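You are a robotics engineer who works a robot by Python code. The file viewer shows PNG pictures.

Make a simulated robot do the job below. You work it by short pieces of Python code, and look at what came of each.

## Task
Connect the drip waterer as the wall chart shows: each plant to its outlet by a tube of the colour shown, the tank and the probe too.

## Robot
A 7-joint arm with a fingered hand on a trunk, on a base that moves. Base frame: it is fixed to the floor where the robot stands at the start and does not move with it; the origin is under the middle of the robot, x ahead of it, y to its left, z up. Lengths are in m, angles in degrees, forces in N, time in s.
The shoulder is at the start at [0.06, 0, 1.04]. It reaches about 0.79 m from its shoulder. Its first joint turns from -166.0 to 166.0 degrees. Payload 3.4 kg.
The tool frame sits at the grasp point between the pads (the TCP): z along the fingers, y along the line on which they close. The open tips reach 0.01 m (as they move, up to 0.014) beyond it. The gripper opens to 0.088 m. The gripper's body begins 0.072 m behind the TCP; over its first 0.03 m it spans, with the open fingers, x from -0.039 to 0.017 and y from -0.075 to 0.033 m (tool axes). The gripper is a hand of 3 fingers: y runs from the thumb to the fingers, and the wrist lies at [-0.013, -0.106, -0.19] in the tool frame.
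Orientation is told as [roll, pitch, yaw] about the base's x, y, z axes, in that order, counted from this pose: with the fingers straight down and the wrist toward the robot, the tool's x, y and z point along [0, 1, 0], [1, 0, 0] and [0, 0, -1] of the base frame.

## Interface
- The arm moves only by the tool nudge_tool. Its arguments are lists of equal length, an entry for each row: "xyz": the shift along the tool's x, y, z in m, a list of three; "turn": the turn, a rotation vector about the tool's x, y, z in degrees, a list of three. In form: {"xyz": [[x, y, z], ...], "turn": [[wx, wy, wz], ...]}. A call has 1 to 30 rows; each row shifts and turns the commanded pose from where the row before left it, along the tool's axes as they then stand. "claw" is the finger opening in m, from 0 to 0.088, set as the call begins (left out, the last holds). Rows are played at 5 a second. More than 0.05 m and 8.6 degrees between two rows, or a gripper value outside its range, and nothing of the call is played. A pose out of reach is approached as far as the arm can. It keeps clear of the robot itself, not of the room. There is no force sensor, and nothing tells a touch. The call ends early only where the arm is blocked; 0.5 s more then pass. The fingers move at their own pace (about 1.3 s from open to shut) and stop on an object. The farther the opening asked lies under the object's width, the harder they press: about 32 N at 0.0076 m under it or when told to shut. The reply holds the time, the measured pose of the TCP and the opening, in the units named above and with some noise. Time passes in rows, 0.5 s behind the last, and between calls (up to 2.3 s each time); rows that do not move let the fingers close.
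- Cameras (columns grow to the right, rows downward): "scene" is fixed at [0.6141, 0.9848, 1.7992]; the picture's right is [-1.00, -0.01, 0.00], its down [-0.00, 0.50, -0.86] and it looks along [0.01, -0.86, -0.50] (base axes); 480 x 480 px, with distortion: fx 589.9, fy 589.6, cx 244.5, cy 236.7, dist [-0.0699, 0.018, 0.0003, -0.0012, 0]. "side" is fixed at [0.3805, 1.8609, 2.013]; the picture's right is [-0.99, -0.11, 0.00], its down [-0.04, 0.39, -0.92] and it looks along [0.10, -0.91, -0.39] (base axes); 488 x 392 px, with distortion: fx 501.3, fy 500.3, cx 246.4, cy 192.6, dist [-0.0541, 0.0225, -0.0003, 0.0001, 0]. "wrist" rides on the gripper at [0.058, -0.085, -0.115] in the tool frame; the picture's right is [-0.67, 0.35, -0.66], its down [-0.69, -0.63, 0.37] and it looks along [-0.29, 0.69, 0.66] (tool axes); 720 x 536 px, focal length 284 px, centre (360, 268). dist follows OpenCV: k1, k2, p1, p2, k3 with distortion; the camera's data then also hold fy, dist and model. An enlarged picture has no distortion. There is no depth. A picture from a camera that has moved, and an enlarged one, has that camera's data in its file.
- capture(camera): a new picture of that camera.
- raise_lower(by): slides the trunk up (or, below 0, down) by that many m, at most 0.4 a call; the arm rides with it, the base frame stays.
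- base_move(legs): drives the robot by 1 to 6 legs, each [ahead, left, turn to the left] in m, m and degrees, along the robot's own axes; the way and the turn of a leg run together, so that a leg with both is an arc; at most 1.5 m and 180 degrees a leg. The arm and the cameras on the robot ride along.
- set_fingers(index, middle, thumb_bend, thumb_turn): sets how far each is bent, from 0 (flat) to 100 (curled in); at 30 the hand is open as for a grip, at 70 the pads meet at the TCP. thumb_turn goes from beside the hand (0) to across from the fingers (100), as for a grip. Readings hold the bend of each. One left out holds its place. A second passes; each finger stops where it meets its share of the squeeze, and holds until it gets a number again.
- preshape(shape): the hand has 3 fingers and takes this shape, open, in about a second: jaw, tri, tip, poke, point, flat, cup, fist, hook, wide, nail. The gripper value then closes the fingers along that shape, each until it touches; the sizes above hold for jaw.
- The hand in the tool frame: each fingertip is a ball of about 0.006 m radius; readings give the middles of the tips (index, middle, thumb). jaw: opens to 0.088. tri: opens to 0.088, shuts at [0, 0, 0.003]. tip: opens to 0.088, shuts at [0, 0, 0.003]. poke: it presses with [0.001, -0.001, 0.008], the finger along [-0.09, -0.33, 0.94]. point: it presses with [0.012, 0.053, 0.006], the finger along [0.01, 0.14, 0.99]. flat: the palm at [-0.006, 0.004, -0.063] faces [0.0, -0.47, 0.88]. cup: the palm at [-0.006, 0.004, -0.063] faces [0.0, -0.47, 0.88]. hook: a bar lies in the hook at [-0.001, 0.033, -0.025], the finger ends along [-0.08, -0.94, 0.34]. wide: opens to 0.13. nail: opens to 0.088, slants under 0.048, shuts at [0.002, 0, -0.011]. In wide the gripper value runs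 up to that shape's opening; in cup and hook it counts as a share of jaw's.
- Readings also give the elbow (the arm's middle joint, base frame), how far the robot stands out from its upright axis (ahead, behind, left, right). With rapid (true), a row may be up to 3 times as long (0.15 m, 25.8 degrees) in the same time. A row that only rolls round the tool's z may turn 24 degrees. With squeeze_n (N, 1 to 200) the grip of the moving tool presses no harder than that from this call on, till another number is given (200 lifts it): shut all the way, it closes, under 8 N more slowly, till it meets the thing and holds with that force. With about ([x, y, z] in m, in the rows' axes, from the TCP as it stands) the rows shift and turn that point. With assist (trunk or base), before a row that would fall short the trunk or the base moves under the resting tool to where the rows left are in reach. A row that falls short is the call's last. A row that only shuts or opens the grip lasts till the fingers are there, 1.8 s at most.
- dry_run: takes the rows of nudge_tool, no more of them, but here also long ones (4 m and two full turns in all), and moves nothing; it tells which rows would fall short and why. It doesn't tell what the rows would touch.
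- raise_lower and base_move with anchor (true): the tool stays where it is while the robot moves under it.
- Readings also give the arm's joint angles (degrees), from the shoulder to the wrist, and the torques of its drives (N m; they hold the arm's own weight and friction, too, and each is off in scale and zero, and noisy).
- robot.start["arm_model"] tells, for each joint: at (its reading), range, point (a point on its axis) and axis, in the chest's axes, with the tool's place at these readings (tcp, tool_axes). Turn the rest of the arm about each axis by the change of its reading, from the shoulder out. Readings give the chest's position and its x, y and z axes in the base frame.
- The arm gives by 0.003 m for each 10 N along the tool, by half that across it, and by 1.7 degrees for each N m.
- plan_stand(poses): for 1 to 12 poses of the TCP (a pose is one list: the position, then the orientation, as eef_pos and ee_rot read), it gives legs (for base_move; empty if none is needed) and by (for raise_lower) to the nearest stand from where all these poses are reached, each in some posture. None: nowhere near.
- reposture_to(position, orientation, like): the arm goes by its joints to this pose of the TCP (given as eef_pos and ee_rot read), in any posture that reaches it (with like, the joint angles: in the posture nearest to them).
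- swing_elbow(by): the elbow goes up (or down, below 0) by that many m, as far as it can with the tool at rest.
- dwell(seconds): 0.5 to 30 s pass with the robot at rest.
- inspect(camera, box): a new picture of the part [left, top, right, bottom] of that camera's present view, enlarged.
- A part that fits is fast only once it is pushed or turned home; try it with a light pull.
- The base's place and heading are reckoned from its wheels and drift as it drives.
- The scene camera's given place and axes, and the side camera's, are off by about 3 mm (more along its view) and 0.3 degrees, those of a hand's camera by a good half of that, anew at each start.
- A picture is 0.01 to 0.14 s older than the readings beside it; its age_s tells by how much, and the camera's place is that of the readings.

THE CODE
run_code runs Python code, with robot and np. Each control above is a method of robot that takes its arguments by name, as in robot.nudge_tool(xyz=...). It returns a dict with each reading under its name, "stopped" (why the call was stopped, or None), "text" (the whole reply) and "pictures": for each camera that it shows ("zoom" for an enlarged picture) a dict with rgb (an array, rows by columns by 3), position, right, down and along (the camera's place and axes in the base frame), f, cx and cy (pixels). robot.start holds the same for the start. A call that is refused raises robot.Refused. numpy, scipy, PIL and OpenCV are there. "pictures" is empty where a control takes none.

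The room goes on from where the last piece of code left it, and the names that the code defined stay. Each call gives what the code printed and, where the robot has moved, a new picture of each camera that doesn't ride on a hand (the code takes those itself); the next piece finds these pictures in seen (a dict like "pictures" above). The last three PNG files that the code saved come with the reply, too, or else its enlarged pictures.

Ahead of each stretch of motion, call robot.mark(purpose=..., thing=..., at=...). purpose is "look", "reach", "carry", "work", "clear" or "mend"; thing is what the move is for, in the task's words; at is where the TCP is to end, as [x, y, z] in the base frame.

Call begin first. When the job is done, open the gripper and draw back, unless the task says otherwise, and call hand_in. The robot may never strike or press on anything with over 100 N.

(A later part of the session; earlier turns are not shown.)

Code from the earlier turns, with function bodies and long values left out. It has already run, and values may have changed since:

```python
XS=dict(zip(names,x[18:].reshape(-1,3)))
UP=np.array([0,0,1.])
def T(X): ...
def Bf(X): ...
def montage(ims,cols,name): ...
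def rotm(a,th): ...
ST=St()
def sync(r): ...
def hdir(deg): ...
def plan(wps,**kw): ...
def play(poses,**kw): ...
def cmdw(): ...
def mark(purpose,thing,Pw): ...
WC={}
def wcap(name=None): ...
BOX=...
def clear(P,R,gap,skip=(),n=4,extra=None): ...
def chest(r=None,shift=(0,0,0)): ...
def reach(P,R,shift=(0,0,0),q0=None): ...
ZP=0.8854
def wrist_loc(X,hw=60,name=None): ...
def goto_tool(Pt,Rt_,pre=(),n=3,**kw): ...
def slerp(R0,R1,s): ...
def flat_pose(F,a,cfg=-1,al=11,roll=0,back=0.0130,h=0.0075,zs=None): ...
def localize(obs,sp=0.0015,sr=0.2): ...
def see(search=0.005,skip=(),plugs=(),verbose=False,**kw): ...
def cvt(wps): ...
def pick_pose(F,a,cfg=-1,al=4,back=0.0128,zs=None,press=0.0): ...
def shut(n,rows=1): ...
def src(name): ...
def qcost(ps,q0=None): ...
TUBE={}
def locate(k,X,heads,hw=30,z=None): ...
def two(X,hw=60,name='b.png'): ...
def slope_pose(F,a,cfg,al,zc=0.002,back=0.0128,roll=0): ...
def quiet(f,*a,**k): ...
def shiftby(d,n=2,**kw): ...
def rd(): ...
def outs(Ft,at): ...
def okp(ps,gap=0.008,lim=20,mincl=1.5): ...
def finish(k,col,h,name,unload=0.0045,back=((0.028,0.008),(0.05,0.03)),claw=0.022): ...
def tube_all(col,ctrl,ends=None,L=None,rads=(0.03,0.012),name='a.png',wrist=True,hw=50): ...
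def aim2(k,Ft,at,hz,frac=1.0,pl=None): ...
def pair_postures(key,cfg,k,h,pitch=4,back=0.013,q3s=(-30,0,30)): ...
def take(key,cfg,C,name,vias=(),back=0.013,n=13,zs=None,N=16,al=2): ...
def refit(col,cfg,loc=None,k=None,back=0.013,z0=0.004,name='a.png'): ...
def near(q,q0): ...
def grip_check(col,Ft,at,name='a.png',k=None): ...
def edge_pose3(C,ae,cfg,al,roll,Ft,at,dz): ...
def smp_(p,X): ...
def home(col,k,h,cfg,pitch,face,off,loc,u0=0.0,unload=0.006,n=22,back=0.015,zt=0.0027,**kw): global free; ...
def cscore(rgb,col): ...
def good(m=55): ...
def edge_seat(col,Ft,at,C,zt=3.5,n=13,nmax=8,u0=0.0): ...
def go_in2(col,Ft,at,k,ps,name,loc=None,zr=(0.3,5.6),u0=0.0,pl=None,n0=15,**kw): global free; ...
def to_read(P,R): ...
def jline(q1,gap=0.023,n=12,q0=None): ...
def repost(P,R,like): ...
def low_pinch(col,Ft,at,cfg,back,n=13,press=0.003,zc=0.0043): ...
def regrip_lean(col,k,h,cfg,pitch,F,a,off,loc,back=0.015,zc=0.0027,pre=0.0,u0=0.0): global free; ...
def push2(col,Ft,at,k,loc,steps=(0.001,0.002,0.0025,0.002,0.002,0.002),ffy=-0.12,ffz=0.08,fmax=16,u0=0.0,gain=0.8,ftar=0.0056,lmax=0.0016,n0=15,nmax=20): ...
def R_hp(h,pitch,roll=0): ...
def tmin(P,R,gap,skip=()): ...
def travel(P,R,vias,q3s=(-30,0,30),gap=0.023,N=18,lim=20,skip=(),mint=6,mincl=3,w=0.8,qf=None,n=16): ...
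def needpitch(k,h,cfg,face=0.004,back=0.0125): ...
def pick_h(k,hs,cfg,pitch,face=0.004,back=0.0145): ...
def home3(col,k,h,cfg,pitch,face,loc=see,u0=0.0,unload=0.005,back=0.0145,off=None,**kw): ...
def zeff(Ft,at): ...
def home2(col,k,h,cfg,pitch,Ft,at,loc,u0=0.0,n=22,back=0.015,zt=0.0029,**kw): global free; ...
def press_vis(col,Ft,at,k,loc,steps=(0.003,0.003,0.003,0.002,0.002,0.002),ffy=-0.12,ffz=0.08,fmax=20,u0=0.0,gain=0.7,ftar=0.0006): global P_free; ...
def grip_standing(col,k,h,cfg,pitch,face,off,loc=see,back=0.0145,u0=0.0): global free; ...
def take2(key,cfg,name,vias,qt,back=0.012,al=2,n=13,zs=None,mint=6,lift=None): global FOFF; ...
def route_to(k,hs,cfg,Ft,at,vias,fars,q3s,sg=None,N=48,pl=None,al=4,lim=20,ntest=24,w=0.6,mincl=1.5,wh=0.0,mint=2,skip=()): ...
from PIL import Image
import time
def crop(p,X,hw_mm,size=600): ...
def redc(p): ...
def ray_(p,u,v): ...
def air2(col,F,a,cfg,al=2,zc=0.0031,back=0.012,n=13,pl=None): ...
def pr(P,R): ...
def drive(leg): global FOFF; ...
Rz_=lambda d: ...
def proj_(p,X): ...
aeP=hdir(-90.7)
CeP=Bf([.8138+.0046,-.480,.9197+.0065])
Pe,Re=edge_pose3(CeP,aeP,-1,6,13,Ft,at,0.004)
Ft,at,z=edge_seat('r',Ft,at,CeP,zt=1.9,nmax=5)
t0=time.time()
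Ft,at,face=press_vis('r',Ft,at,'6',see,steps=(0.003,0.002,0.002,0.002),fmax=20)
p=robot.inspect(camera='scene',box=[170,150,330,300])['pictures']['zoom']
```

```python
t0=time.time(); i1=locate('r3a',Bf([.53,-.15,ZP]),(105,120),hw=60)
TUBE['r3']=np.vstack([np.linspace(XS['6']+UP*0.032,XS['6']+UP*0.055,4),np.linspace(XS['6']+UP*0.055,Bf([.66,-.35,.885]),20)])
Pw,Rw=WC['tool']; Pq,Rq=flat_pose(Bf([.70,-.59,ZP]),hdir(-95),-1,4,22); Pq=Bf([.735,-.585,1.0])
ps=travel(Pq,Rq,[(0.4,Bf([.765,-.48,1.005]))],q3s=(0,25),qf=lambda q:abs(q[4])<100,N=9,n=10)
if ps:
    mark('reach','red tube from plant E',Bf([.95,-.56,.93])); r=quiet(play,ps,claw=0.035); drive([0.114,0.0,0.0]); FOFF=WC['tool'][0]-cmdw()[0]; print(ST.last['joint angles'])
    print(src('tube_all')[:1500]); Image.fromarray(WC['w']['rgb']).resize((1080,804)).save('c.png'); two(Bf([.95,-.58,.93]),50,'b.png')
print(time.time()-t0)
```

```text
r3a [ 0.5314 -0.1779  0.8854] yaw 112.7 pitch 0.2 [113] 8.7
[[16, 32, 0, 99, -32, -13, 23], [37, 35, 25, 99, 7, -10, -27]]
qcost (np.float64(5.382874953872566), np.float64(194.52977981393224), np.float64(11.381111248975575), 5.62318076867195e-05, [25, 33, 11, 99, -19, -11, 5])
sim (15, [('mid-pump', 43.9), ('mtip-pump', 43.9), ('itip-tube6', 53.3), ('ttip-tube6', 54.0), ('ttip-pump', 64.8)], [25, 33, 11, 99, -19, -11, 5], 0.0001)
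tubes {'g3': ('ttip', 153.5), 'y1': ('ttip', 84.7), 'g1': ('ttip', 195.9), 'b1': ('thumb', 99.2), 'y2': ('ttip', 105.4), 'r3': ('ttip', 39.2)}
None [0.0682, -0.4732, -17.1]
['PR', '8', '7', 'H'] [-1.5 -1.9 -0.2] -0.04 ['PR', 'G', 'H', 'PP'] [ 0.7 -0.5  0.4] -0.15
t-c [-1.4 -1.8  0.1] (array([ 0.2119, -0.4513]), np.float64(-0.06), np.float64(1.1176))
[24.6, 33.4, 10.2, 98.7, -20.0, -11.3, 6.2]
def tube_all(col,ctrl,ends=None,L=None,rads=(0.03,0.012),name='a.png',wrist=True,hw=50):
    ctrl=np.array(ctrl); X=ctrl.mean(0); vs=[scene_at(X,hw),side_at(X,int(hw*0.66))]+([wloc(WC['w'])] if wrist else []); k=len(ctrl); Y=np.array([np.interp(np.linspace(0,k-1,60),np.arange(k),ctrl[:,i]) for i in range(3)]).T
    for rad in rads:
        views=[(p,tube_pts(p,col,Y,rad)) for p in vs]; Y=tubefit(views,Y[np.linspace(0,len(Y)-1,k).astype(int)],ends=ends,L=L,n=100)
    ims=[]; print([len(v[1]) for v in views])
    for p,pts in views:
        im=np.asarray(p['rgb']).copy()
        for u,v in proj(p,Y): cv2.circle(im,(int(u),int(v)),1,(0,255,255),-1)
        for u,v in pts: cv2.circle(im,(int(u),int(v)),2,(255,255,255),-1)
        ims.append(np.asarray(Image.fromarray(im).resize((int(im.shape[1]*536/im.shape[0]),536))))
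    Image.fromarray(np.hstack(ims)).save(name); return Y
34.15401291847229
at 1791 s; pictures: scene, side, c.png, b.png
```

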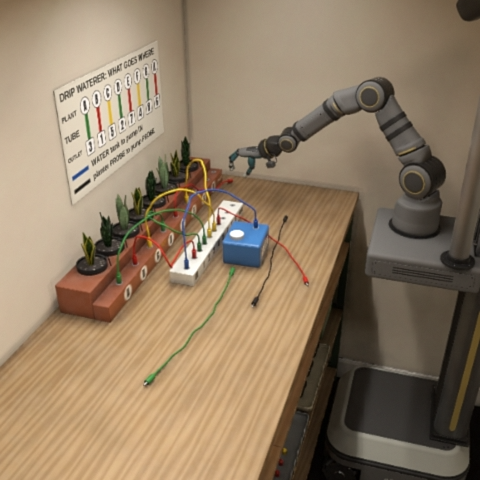

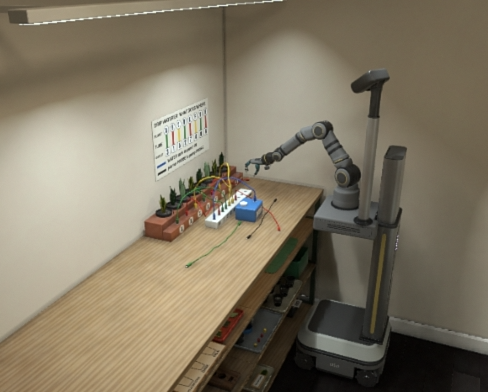

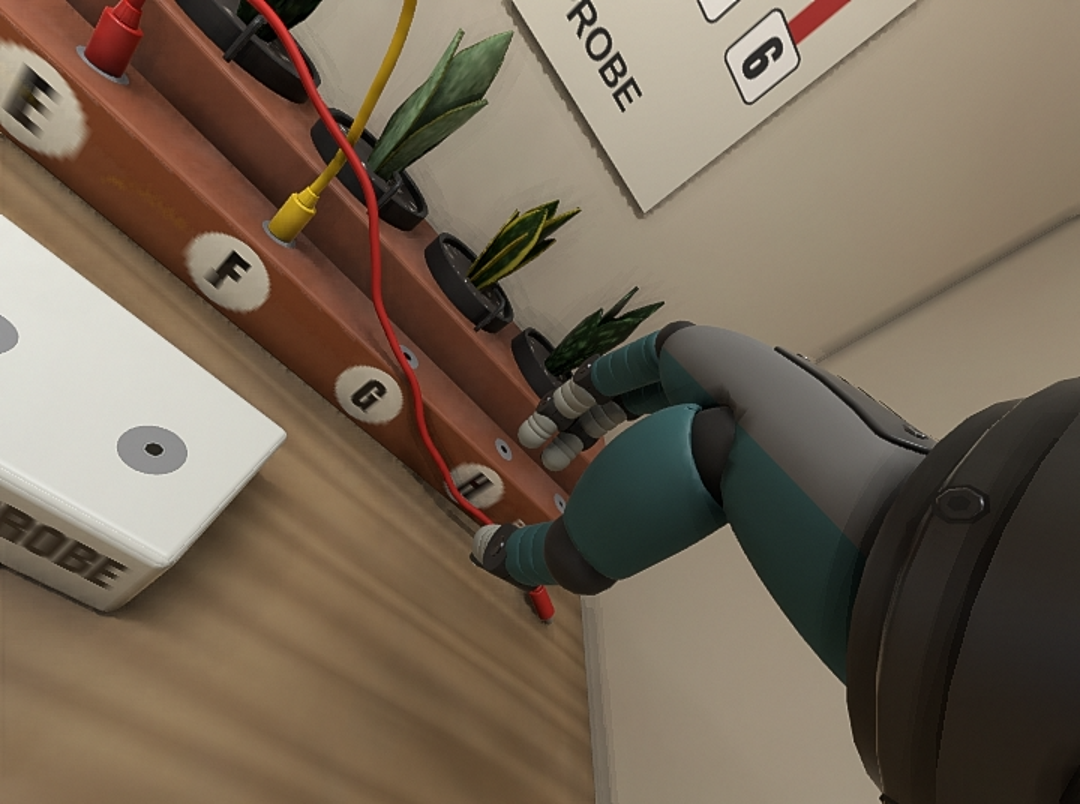

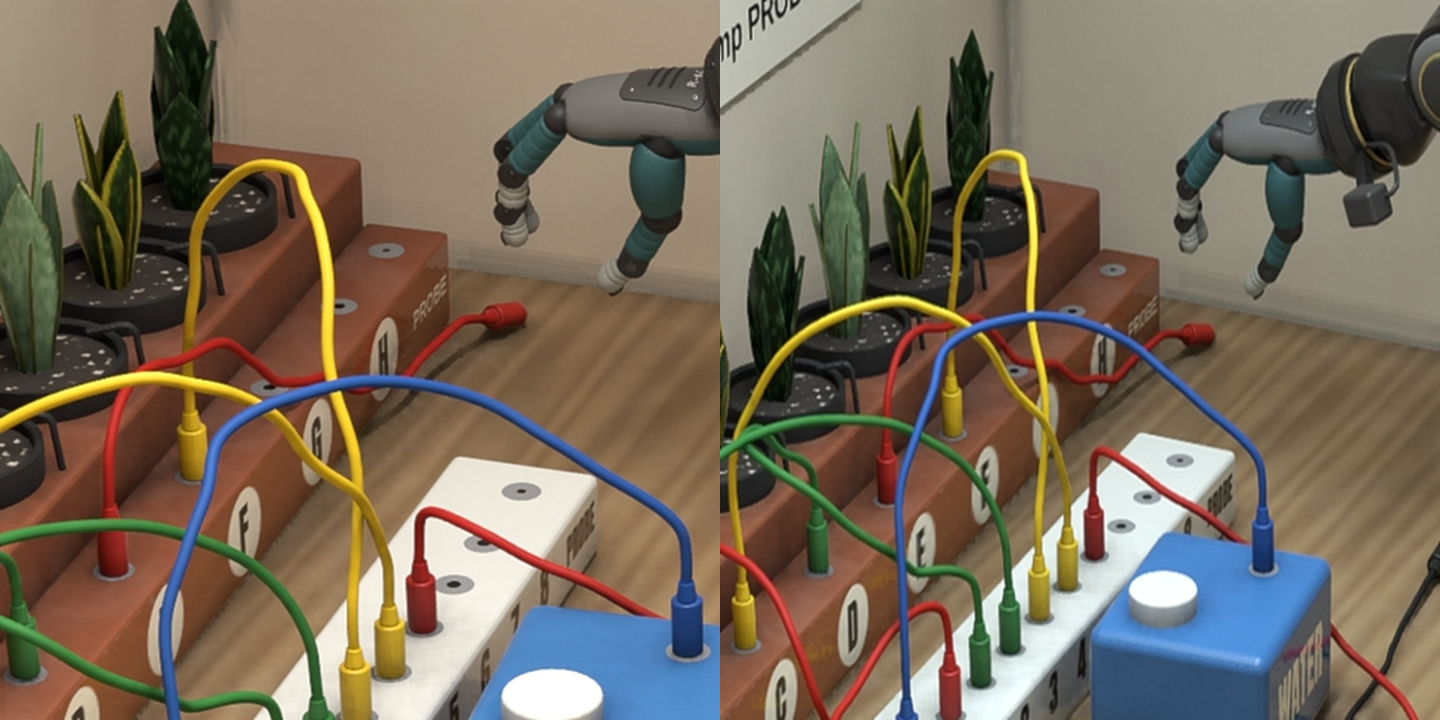

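```python
t0=time.time(); ctrl=[XS['E']+UP*0.032]+[Bf(x) for x in ([.98,-.37,1.0],[.968,-.44,1.0],[.965,-.49,.97],[.958,-.55,.93],[.95,-.63,.89],[.945,-.68,.885])]+[Bf([.937,-.715,.8854])]
Y=quiet(tube_all,'r',ctrl,ends={0:ctrl[0]},L=0.41,rads=(0.025,0.012,0.007),name='a.png',wrist=True,hw=45); print(np.round(T(Y[::7]),3))
i=np.argmin(np.abs(Y[25:,2]-0.963))+25; Q=Y[i]; tg=Y[i+4]-Y[i-4]; tg/=np.linalg.norm(tg); print(T(Q),T(tg))
at0=hdir(-97)*np.cos(np.radians(15))-UP*np.sin(np.radians(15)); Pq,Rq=slope_pose(Q+at0*0.0128,at0,-1,0,zc=-0.014,roll=0)
Rq=rotm(hdir(-97),np.radians(15))@Rq if (rotm(hdir(-97),np.radians(15))@Rq[:,2])@hdir(0)>Rq[:,2]@hdir(0) else rotm(hdir(-97),np.radians(-15))@Rq
Pq=Q-Rq@np.array([-0.002,0,-0.014]); print(np.round(T(Rq.T),2),clear(Pq,Rq,0.03,n=4),tmin(Pq,Rq,0.03),reach(Pq,Rq),time.time()-t0)
```

```text
[[ 0.981 -0.356  0.963]
 [ 0.983 -0.368  0.993]
 [ 0.979 -0.397  1.004]
 [ 0.972 -0.433  1.001]
 [ 0.967 -0.467  0.988]
 [ 0.966 -0.49   0.97 ]
 [ 0.966 -0.508  0.953]
 [ 0.962 -0.53   0.942]
 [ 0.957 -0.554  0.933]
 [ 0.953 -0.577  0.92 ]
 [ 0.95  -0.6    0.908]
 [ 0.947 -0.626  0.901]
 [ 0.945 -0.652  0.9  ]
 [ 0.944 -0.679  0.9  ]
 [ 0.941 -0.705  0.898]]
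[ 0.9658 -0.4978  0.9625] [-0.004  -0.7387 -0.6741]
[[ 0.05  0.97  0.25]
 [ 0.96 -0.12  0.26]
 [ 0.28  0.23 -0.93]] [('mid-pots', -2.8), ('mid-box', -0.2), ('index-box', 5.2), ('index-pots', 5.9)] (31.9, 'y2', 'itip') (np.float64(0.548), [25, 70, 37, 49, -26, 16, 5], 0.0) 19.58336901664734
at 1791 s; pictures: a.png
```

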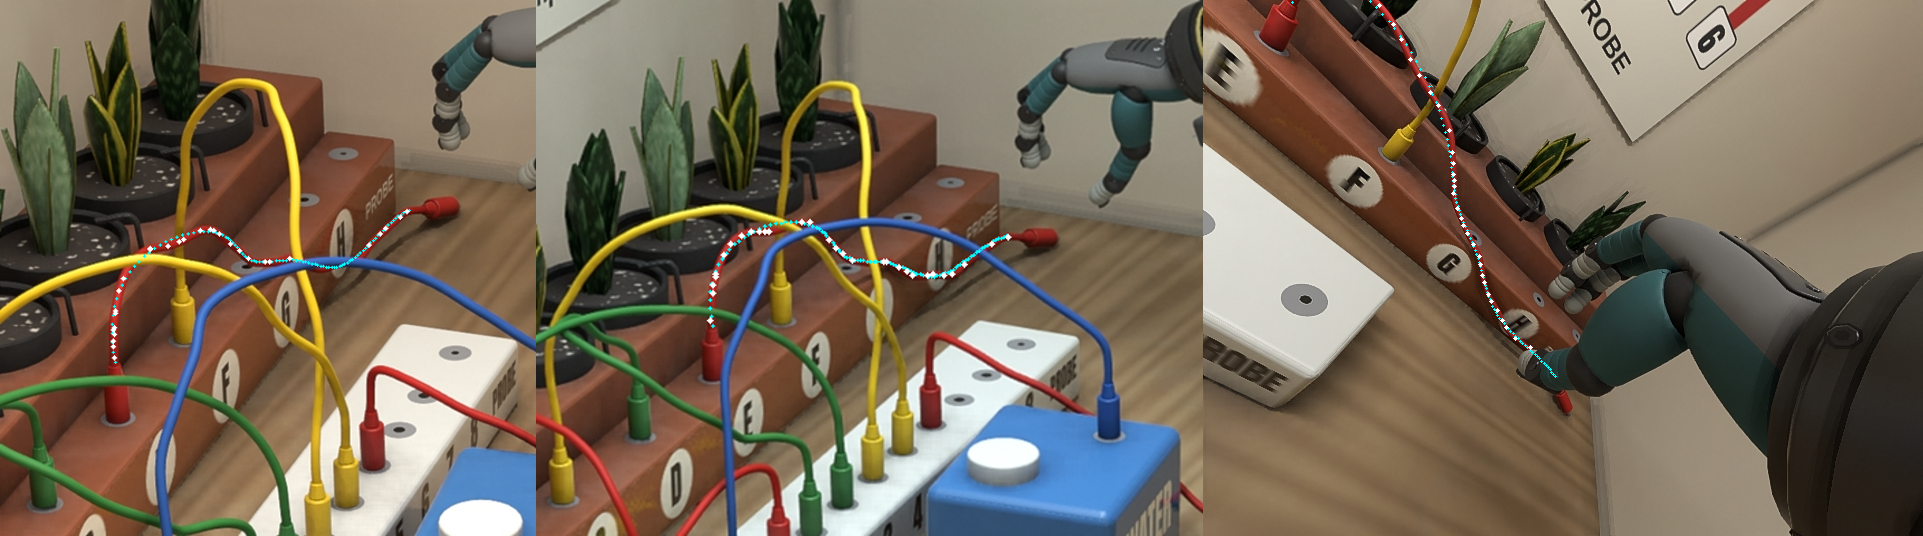

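```python
t0=time.time(); Rq0=slope_pose(Q,at0,-1,0)[1]; Rq=rotm(hdir(-97),np.radians(30))@Rq0
if Rq[:,2]@hdir(0)<0: Rq=rotm(hdir(-97),np.radians(-30))@Rq0
Pq=Q-Rq@np.array([-0.002,0.002,-0.015]); print(clear(Pq,Rq,0.022,n=3),tmin(Pq,Rq,0.022),reach(Pq,Rq)); Pw,Rw=WC['tool']
ps=plan(cvt([(Pq-Rq[:,2]*0.045+Bf([-.01,-.01,0]),Rq,4),(Pq,Rq,3)]))
Pz,Rz1=pick_pose(Bf([.762,-.575,ZP]),hdir(-112),cfg=-1,al=0,back=0.0); Pz=Pz+UP*0.006
if okp(ps,0.022):
    mark('reach','red tube from plant E',Pq); r=quiet(play,ps,claw=0.022); r=quiet(play,plan([(Pq-FOFF,Rq,3)]),claw=0.002,squeeze_n=5); print(r['finger_gap'])
    Image.fromarray(wrist_loc(Q,130)['rgb']).save('c.png') if quiet(wcap) is None or True else None
    ps=plan(cvt([(Pq+Bf([-.035,-.006,.006]),Rq,3),(Bf([.86,-.55,.955]),slerp(Rq,Rz1,0.4),4),(Bf([.79,-.565,.925]),slerp(Rq,Rz1,0.85),4),(Pz,Rz1,3)]))
    if okp(ps,0.002):
        mark('work','red tube from plant E',Pz); r=quiet(play,ps); two(Bf([.76,-.62,.90]),45,'a.png')
print(time.time()-t0)
```

```text
[('ttip-ledge', 1.7), ('mid-box', 4.3), ('mid-pots', 5.0)] (30.3, 'y2', 'itip') (np.float64(0.521), [26, 66, 29, 64, -31, -11, 13], 0.0)
qcost (np.float64(5.682530269353656), np.float64(129.65733427893292), np.float64(10.762902029324762), 6.03739939835292e-05, [25, 66, 29, 63, -32, -11, 13])
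sim (9, [('ttip-ledge', 1.4), ('mid-box', 2.9), ('mid-pots', 3.5), ('thumb-ledge', 8.6), ('mtip-box', 12.5)], [25, 66, 29, 63, -32, -11, 13], 0.0001)
tubes {'g3': ('cam', 184.8), 'y1': ('cam', 111.9), 'g1': ('itip', 216.5), 'b1': ('cam', 159.9), 'y2': ('itip', 28.8), 'r3': ('cam', 77.4)}
0.24116110801696777
at 1791 s; pictures: none, as the robot has not moved
```

```python
t0=time.time(); i=np.argmin(np.abs(Y[25:,2]-0.968))+25; Q=Y[i]; Pq=Q-Rq@np.array([-0.002,0.002,-0.014]); print(T(Q),clear(Pq,Rq,0.022,n=3),tmin(Pq,Rq,0.022))
ps=plan(cvt([(Pq-Rq[:,2]*0.045+Bf([-.01,-.01,0]),Rq,4),(Pq,Rq,3)]))
if okp(ps,0.022):
    mark('reach','red tube from plant E',Pq); r=quiet(play,ps,claw=0.022); r=quiet(play,plan([(Pq-FOFF,Rq,3)]),claw=0.002,squeeze_n=5); print(r['finger_gap'])
    ps=plan(cvt([(Pq+Bf([-.035,-.008,.006]),Rq,3),(Bf([.86,-.55,.955]),slerp(Rq,Rz1,0.4),4),(Bf([.79,-.565,.925]),slerp(Rq,Rz1,0.85),4),(Pz,Rz1,3)]))
    if okp(ps,0.002):
        mark('work','red tube from plant E',Pz); r=quiet(play,ps); two(Bf([.76,-.62,.90]),45,'a.png')
print(time.time()-t0)
```

```text
[ 0.9657 -0.4925  0.9676] [('mid-pots', 5.6), ('mid-box', 7.5), ('ttip-ledge', 7.6)] (24.9, 'y2', 'itip')
qcost (np.float64(5.412969970241136), np.float64(124.64463298305856), np.float64(10.870333018442503), 5.005173997466799e-05, [24, 65, 28, 64, -30, -11, 13])
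sim (9, [('mid-pots', 4.1), ('mid-box', 6.2), ('ttip-ledge', 7.4), ('mtip-box', 9.6), ('index-pots', 23.1)], [24, 65, 28, 64, -30, -11, 13], 0.0001)
tubes {'g3': ('cam', 181.0), 'y1': ('cam', 108.9), 'g1': ('itip', 211.4), 'b1': ('cam', 157.0), 'y2': ('itip', 23.3), 'r3': ('cam', 76.1)}
0.0011
qcost (np.float64(145.54088866102342), np.float64(1540.5629256720922), np.float64(4.537388817816196), 1.265988509587879, [164, -73, 82, 2, -79, 104, -172])
sim (16, [('mid-pots', -53.2), ('ttip-box', -53.1), ('ttip-pots', -52.1), ('index-pots', -51.7), ('mtip-box', -50.6)], [164, -84, 106, 2, -77, 97, -172], 1.3074)
tubes {'g3': ('cam', 130.9), 'y1': ('cam', 65.3), 'g1': ('cam', 132.9), 'b1': ('cam', 121.8), 'y2': ('palm', -15.5), 'r3': ('cam', 35.1)}
6.8331286907196045
at 1795 s; pictures: scene, side
```

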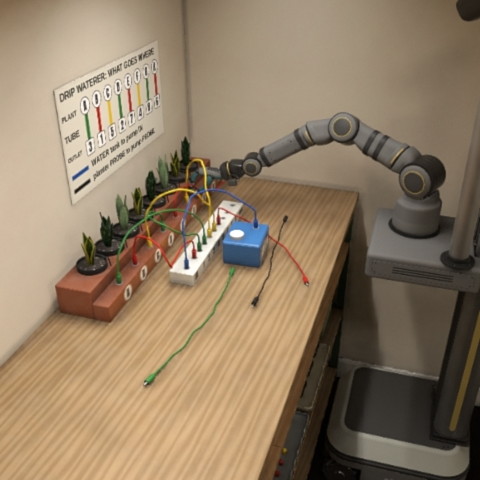

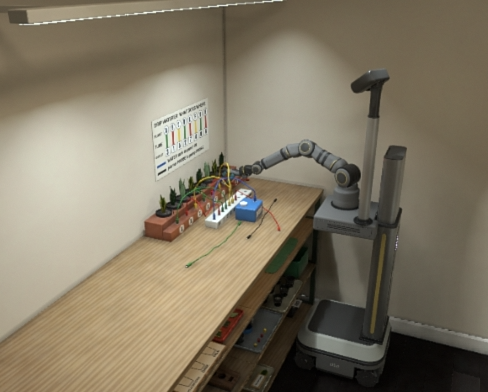

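```python
t0=time.time(); print(T(Pz),np.round(T(Rz1.T),2),ST.last['joint angles']); Rz2=rotm(UP,np.radians(-10))@Rq; Pz=Bf([.765,-.575,.900]); print(clear(Pz,Rz2,0.035,n=3))
ps=plan(cvt([(Pq+Bf([-.035,-.008,.006]),Rq,3),(Bf([.86,-.55,.958]),slerp(Rq,Rz2,0.4),4),(Bf([.79,-.568,.925]),slerp(Rq,Rz2,0.85),4),(Pz,Rz2,3)]))
if okp(ps,0.002):
    mark('work','red tube from plant E',Pz); r=quiet(play,ps); two(Bf([.76,-.62,.90]),45,'a.png')
print(time.time()-t0)
```

```text
[ 0.7628 -0.5732  0.896 ] [[ 0.37  0.93  0.  ]
 [ 0.93 -0.37 -0.02]
 [-0.02  0.01 -1.  ]] [24.3, 65.0, 28.6, 64.1, -29.8, -10.5, 12.9]
[('mtip-table', 22.2), ('mid-table', 30.2), ('itip-pump', 54.7)]
qcost (np.float64(126.30078357820526), np.float64(1627.80832359518), np.float64(4.537388817816196), 1.0827740878798813, [-41, 110, -73, 86, -164, 56, -72])
sim (16, [('mid-pots', -53.2), ('ttip-box', -53.1), ('ttip-pots', -52.1), ('mtip-box', -50.7), ('index-pots', -50.6)], [-42, 112, -76, 86, -162, 56, -69], 0.8471)
tubes {'g3': ('cam', 131.0), 'y1': ('cam', 64.2), 'g1': ('cam', 133.2), 'b1': ('cam', 121.6), 'y2': ('palm', -14.9), 'r3': ('cam', 31.7)}
0.6394650936126709
at 1795 s; pictures: none, as the robot has not moved
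```

```python
t0=time.time(); quiet(see); print(T(WC['tool'][0]-cmdw()[0])); Image.fromarray(WC['w']['rgb']).save('c.png'); Pz=Bf([.765,-.575,.897]); Rz2=slerp(Rq,Rz1,0.55)
ps=plan(cvt([(Pq+Bf([-.035,-.008,.006]),Rq,3),(Bf([.86,-.55,.958]),slerp(Rq,Rz2,0.4),4),(Bf([.79,-.568,.925]),slerp(Rq,Rz2,0.85),4),(Pz,Rz2,3)]))
if okp(ps,0.002):
    mark('work','red tube from plant E',Pz); r=quiet(play,ps); two(Bf([.76,-.62,.90]),45,'a.png')
print(time.time()-t0)
```

```text
[-0.002  -0.0002  0.0011]
qcost (np.float64(4.870966233444989), np.float64(139.17562177850817), np.float64(10.5), 3.072428251358778e-05, [33, 37, 15, 114, -17, -19, 10])
sim (16, [('mtip-table', 7.9), ('mid-pots', 11.9), ('ttip-ledge', 12.5), ('mid-box', 14.5), ('mid-table', 14.5)], [33, 37, 15, 114, -17, -19, 10], 0.0)
tubes {'g3': ('cam', 182.8), 'y1': ('cam', 111.0), 'g1': ('itip', 212.2), 'b1': ('cam', 145.8), 'y2': ('itip', 24.0), 'r3': ('cam', 78.4)}
19.766404628753662
at 1799 s; pictures: scene, side, c.png, a.png
```

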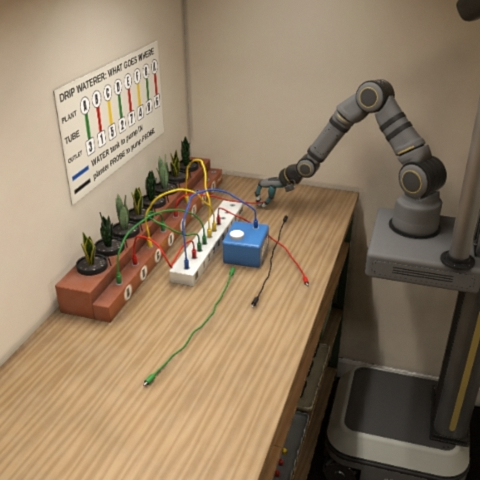

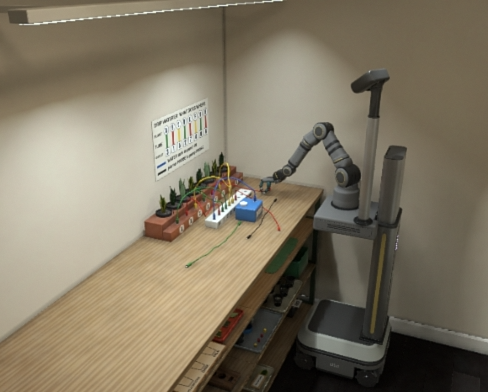

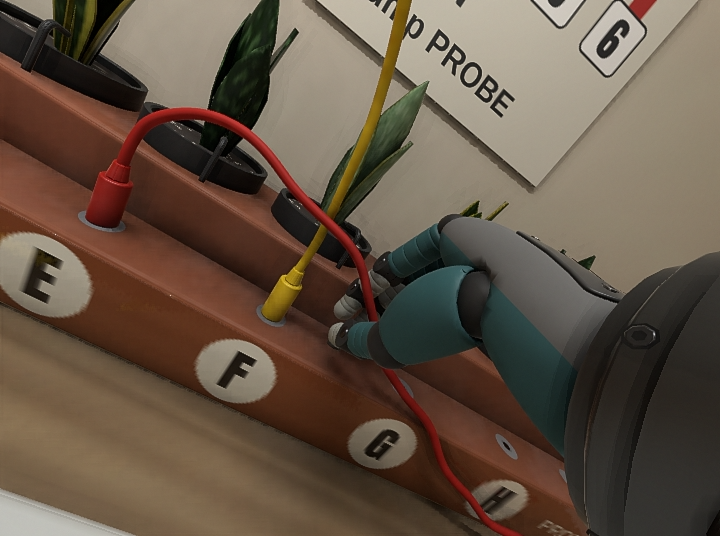

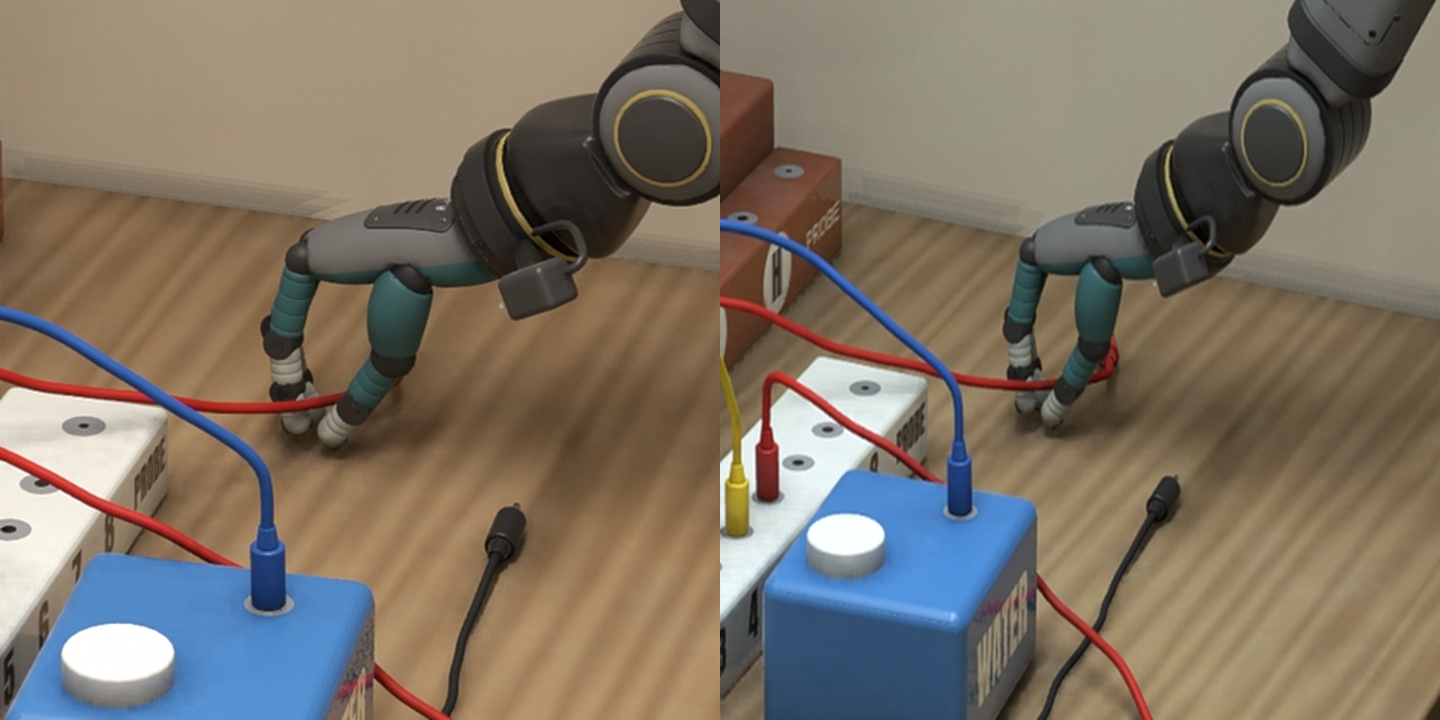

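```python
t0=time.time(); Pc,Rc=cmdw(); mark('clear','red tube from plant E',Pc+UP*0.055)
r=quiet(play,plan([(Pc,Rc,2),(Pc+UP*0.035,Rc,2),(Pc+Bf([0,-.03,.055]),Rc,2)]),claw=0.023,squeeze_n=20); quiet(see); FOFF=WC['tool'][0]-cmdw()[0]
i1=locate('r2b',Bf([.765,-.67,ZP]),(-90,-70,-50),hw=35); montage([i1,WC['w']['rgb']],2,'a.png'); two(Bf([.76,-.64,.90]),40,'b.png')
C=pair_postures('r2b',-1,'7',50,pitch=10)
print(time.time()-t0)
```

```text
r2b [ 0.7579 -0.6777  0.8852] yaw -80.9 pitch -0.8 [112] 10.4
5 5 [(283, [9, 46, -30, 91, -103, -40, 84], [5, 53, 0, 107, -20, -63, 91]), (294, [32, 41, 0, 91, -127, -27, 95], [5, 53, 0, 107, -20, -63, 91]), (321, [32, 41, 0, 91, -127, -27, 95], [33, 59, 30, 107, -27, -54, 69])]
18.670618295669556
at 1802 s; pictures: scene, side, a.png, b.png
```

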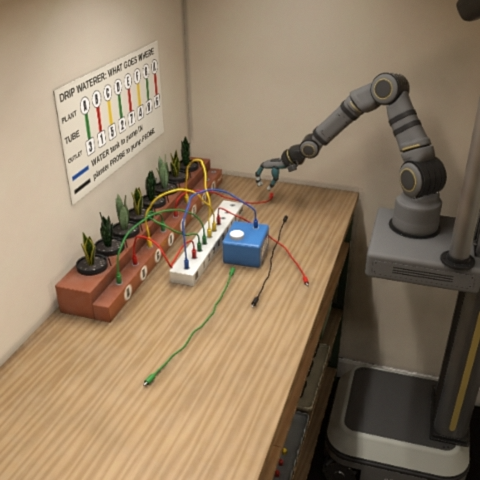

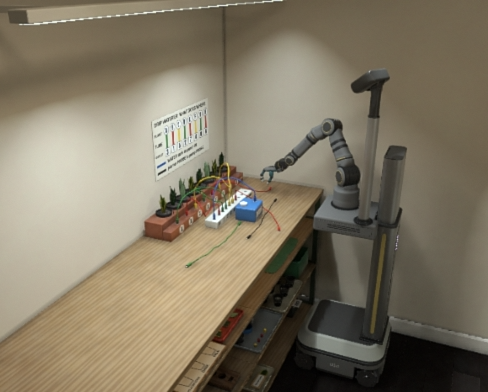

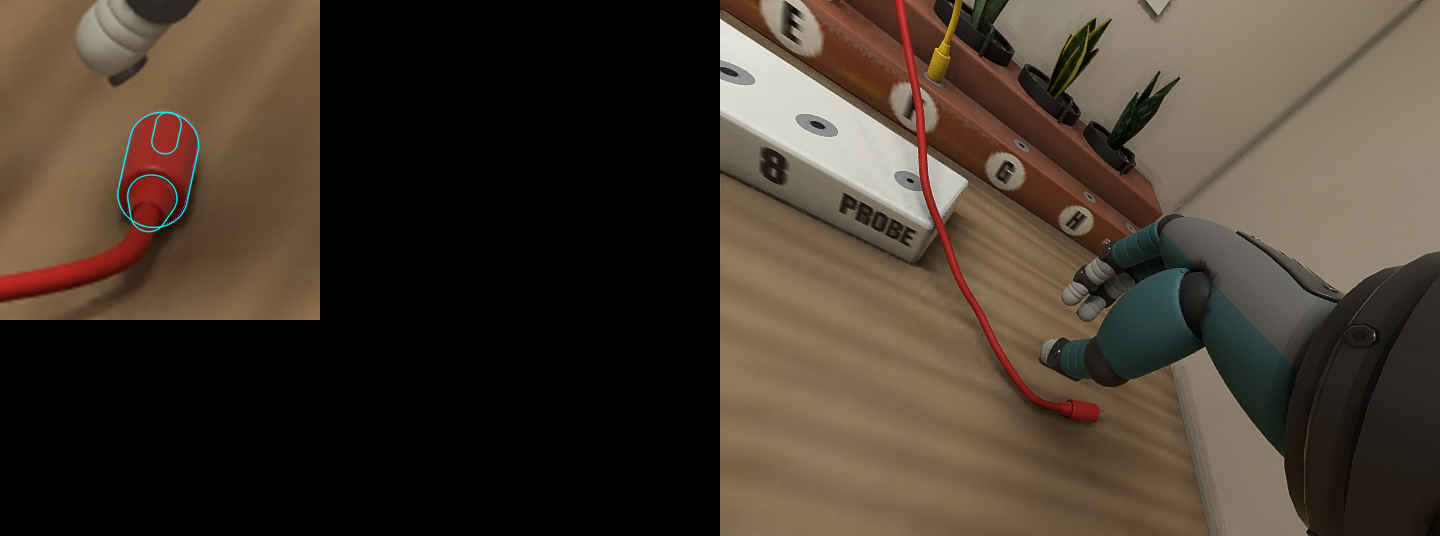

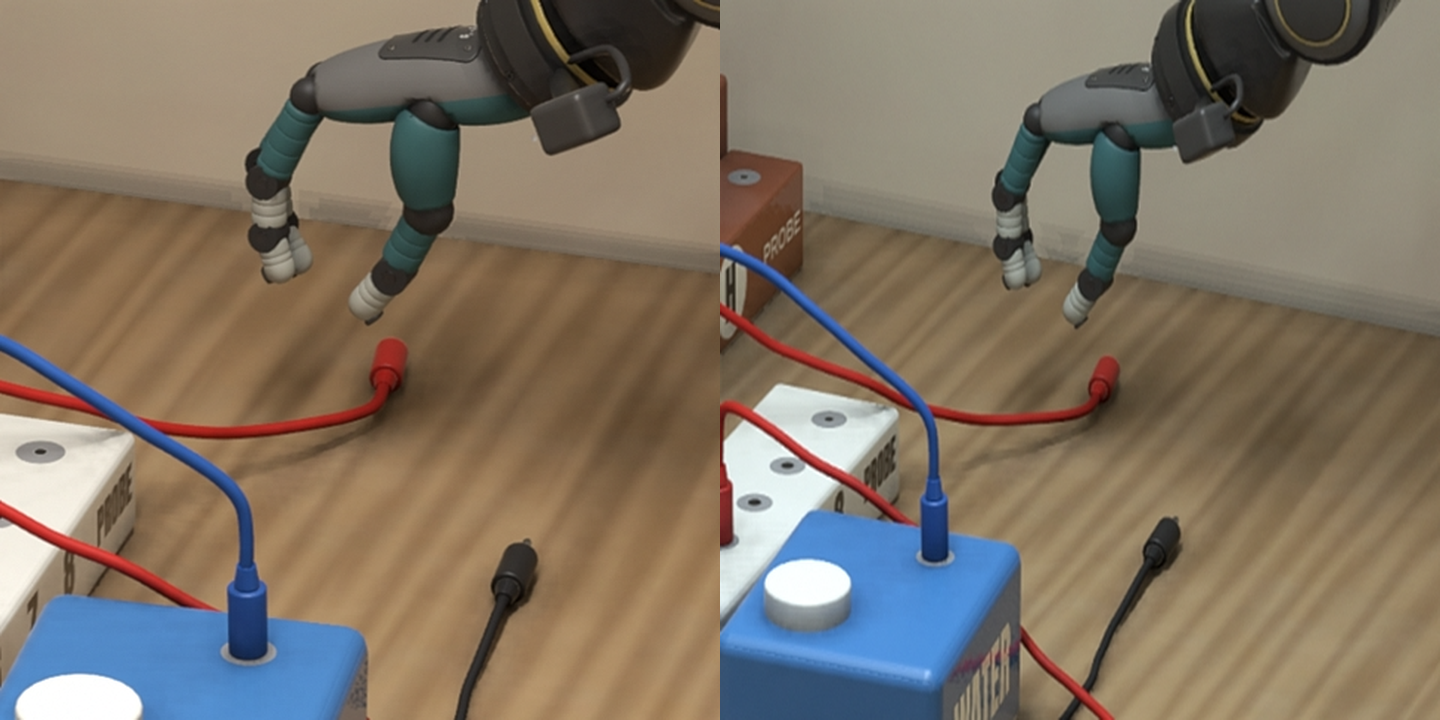

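```python
def guess(off=None):
    wcap(); localize([]); Pc,Rc=cmdw(); e=Pc+(FOFF if off is None else off)-WC['tool'][0]; WC['tool']=(WC['tool'][0]+e,WC['tool'][1]); WC['pose']=(WC['pose'][0]+e,WC['pose'][1])
def edge_seat2(col,Ft,at,C,zt=2.5,n=13,nmax=4):
    Ft,at,z,al_=grip_check(col,Ft,at,name='c.png'); Pw,Rw=WC['tool']; e=C-(Pw+Rw@(Ft-0.012*at)); a=Rw@at; e-=a*(e@a); print('  to edge',np.round(T(e)*1000,1),WC['ne'])
    if np.linalg.norm(e)>0.012 or not good(): print('NOT PRESSED'); return Ft,at,None
    Pc,Rc=cmdw(); tot=max(0.001,(z-zt)/1000+0.001); quiet(play,plan([(Pc+e+UP*0.002,Rc,1.5),(Pc+e-UP*0.001,Rc,1.5)])); shiftby(-UP*(tot-0.001),2,claw=0.0,squeeze_n=4)
    for i in range(nmax):
        Ft,at,z,al_=grip_check(col,Ft,at,name='b.png')
        if z<zt+0.3 or not good(45) or tot>0.0075: break
        s=float(np.clip((z-zt)*1.4/1000,0.0007,0.0022)); shiftby(-UP*s,1); tot+=s
        if z<zt+0.9: break
    print('  pressed',round(tot,4),rd()); shiftby(UP*0.001,1,claw=0.0,squeeze_n=n-1); shiftby(UP*(0.009+tot),2.5,claw=0.0,squeeze_n=n); Ft,at,z,al_=grip_check(col,Ft,at); print('  mean out',round(outs(Ft,at),2)); return Ft,at,(z if good() else None)
t0=time.time(); g=take2('r2b',-1,'red plug for outlet 7',[],[32,41,0,91,-127,-27,95],back=0.011); print(time.time()-t0)
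if g:
    Ft,at,z=g; Pw,Rw=WC['tool']; CeP=Bf([.8136+.0046,-.490,.9197+.0065]); Pe,Re=edge_pose3(CeP,aeP,-1,6,13,Ft,at,0.006)
    ps=travel(Pe,Re,[(0.25,Pw+Bf([.01,.025,.035])),(0.6,Bf([.80,-.56,.96])),(0.88,Pe+Bf([0,-.005,.012]))],q3s=(-20,0,20),gap=0.008,N=12,mincl=1,mint=2,n=14)
    if ps:
        mark('carry','red plug for outlet 7',Pe); r=quiet(play,ps); quiet(see); FOFF=WC['tool'][0]-cmdw()[0]; print([o[0] for o in WC['obs']],T(FOFF),r['joint angles']); Ft,at,z=edge_seat2('r',Ft,at,CeP)
print(time.time()-t0)
```

```text
[[32, 42, 0, 91, -128, -27, 95], [17, 43, -20, 91, -110, -35, 87], [47, 43, 20, 91, -153, -22, 112]]
qcost (np.float64(5.963749647461967), np.float64(227.91167632477254), np.float64(1.0374493009658945), 8.732320844862864e-05, [75, 64, 63, 91, -57, 30, -10])
sim (14, [('mtip-table', 24.2), ('arm-rwall', 26.6), ('wrist-rwall', 27.4), ('mid-table', 29.6), ('flange-rwall', 40.7)], [75, 64, 63, 91, -57, 30, -10], 0.0001)
tubes {'g3': ('cam', 335.8), 'y1': ('cam', 275.1), 'g1': ('cam', 375.0), 'b1': ('cam', 220.8), 'y2': ('index', 241.0), 'r3': ('cam', 220.6)}
None [74.4, 64.1, 63.0, 90.4, -57.4, 29.7, -9.7]
[ 0.7577 -0.6767  0.8857] head -80.6 slope 2.2 [120, 114] 11.2 [0.04 0.11 0.08 0.34 0.35]
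[-11.   -0.6  26.6] [-0.998  0.003  0.069] [-0.4 -1.2 -0.8]
down [ 0.7575 -0.6607  0.8906] [0.6 1.7 2.3] None
  t 1810.8 z 6.5 al 7.1 ay 0.05 face x -14.4 out [0.6 3.7 3.7] n [54, 44] gap 0.0027
23.594917058944702
[[-14, 35, -20, 106, -10, -10, 16], [3, 34, 0, 106, 28, -11, -31], [20, 35, 20, 106, 47, -17, -59]]
qcost (np.float64(19.39622241214176), np.float64(339.45241687135876), np.float64(12.78141477103188), 6.309254276417524e-05, [36, 41, 40, 106, -124, 25, 103])
sim (13, [('ttip-pump', 7.4), ('itip-pump', 11.8), ('mtip-pump', 12.9), ('thumb-pump', 15.8), ('mtip-table', 24.9)], [36, 41, 40, 106, -124, 25, 103], 0.0001)
tubes {'g3': ('cam', 199.5), 'y1': ('index', 138.7), 'g1': ('cam', 235.2), 'b1': ('cam', 81.4), 'y2': ('mid', 130.0), 'r3': ('index', 100.5)}
['7', '8', 'G'] [-0.0007 -0.0007 -0.0001] [38.3, 43.1, 43.3, 105.5, -123.3, 26.4, 99.8]
  t 1814.0 z 13.84 al 18.3 ay -0.02 face x -8.3 out [ 8.3 12.6 12.4] n [8, 0] gap 0.0
  to edge [-3.5  0.   0.5] [8, 0]
NOT PRESSED
58.290082693099976
at 1817 s; pictures: scene, side, a.png, c.png
```

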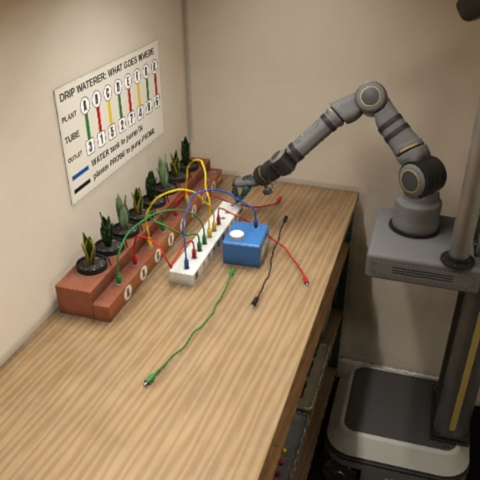

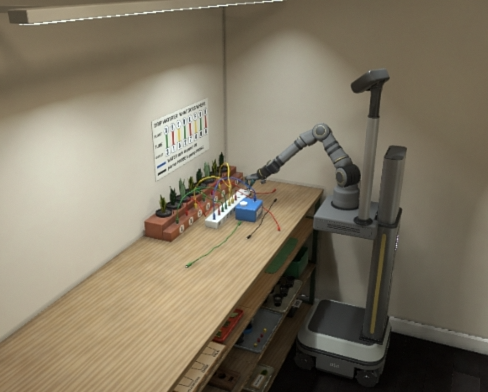

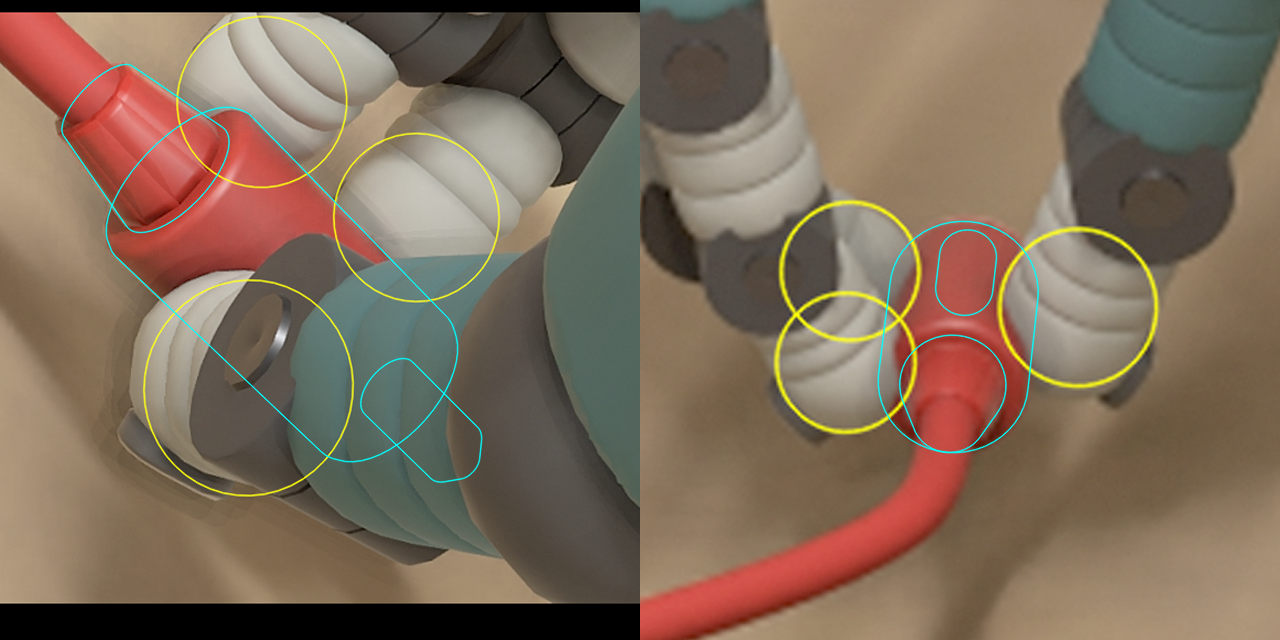

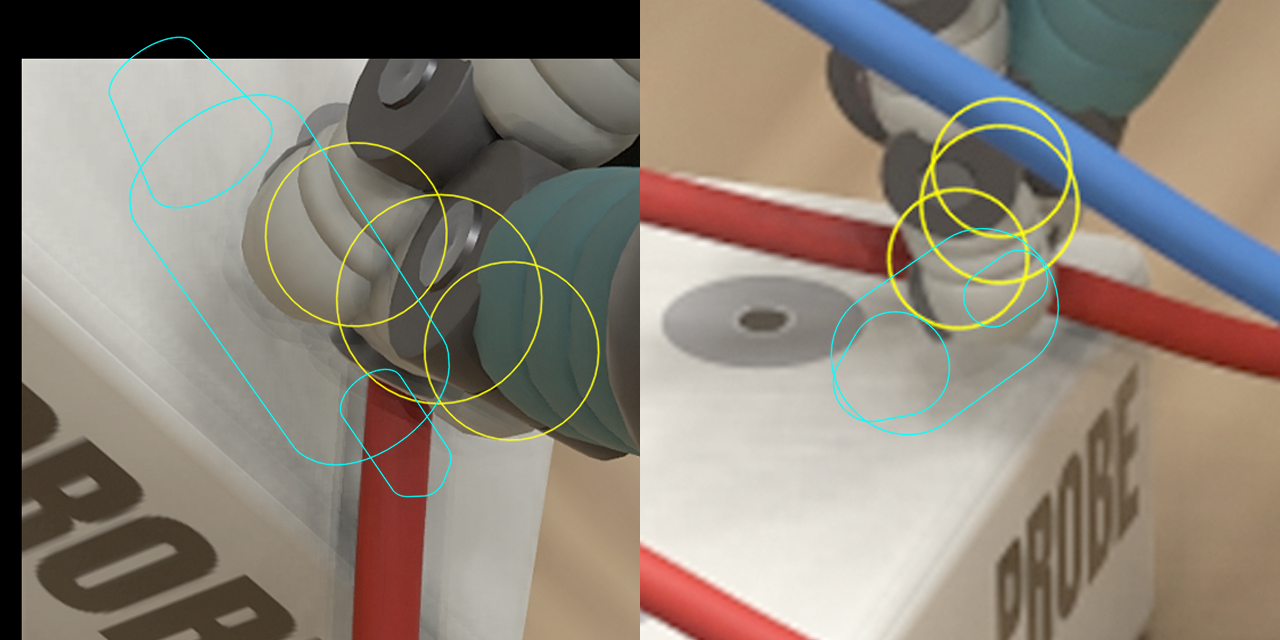

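```python
t0=time.time(); print(src('down')); print(src('low_pinch')); print(src('pick_pose'))
Pc,Rc=cmdw(); mark('mend','red plug for outlet 7',Bf([.74,-.63,.91])); Rt=rotm(hdir(-90),np.radians(-13))@Rc
if Rt[2,2]>Rc[2,2]: Rt=rotm(hdir(-90),np.radians(13))@Rc
ps=plan([(Pc+UP*0.03,Rc,2),(Bf([.78,-.53,1.14]),Rc,4)]); print(qcost(ps))
r=quiet(play,ps,claw=0.023,squeeze_n=20); r=robot.raise_lower(by=-0.15); sync(r); print(r['stopped'],r['joint angles'],rd(),T(chest()[0])); quiet(see); FOFF=WC['tool'][0]-cmdw()[0]; print(T(FOFF))
i1=locate('r2b',Bf([.72,-.63,ZP]),(-140,-120,-100,-80),hw=60); montage([i1],1,'a.png'); two(Bf([.76,-.60,.90]),45,'b.png')
C=pair_postures('r2b',-1,'7',50,pitch=10)
print(time.time()-t0)
```

```text
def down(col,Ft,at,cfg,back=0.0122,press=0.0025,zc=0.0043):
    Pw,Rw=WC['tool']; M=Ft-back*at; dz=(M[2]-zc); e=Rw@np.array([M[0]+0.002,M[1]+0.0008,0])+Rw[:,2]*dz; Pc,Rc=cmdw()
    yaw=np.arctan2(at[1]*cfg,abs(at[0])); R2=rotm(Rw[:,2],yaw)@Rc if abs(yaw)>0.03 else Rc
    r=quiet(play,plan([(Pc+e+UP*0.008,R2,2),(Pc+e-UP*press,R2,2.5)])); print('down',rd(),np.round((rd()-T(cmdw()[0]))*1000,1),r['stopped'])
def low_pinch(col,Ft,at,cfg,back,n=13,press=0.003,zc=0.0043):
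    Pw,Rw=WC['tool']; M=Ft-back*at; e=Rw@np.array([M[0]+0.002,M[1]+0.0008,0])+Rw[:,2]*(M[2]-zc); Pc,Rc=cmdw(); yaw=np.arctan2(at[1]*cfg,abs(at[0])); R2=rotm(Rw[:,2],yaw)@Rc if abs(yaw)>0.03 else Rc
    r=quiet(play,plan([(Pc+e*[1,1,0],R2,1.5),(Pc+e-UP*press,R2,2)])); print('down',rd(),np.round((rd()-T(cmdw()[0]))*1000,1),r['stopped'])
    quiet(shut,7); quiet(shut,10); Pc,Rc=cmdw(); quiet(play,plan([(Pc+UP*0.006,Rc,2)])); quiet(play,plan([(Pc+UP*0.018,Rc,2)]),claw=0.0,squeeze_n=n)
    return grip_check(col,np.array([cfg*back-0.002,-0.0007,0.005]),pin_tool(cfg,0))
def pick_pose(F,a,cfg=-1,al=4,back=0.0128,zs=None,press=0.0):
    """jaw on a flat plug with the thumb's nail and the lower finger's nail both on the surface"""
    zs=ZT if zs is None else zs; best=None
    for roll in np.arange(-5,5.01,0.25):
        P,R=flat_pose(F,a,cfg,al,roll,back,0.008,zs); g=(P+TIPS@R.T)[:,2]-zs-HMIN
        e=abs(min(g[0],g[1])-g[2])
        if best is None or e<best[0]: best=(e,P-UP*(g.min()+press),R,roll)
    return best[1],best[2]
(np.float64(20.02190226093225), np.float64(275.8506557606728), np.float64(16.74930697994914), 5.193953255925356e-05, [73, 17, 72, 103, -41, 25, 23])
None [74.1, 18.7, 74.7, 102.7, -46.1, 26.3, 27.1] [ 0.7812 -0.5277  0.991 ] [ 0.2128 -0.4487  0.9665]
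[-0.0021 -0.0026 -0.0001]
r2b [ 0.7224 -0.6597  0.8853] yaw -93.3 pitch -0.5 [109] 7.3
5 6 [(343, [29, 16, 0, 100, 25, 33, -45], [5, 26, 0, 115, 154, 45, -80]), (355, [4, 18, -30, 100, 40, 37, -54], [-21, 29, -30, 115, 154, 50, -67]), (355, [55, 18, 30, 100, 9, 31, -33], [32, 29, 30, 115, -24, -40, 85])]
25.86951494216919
at 1822 s; pictures: scene, side, a.png, b.png
```

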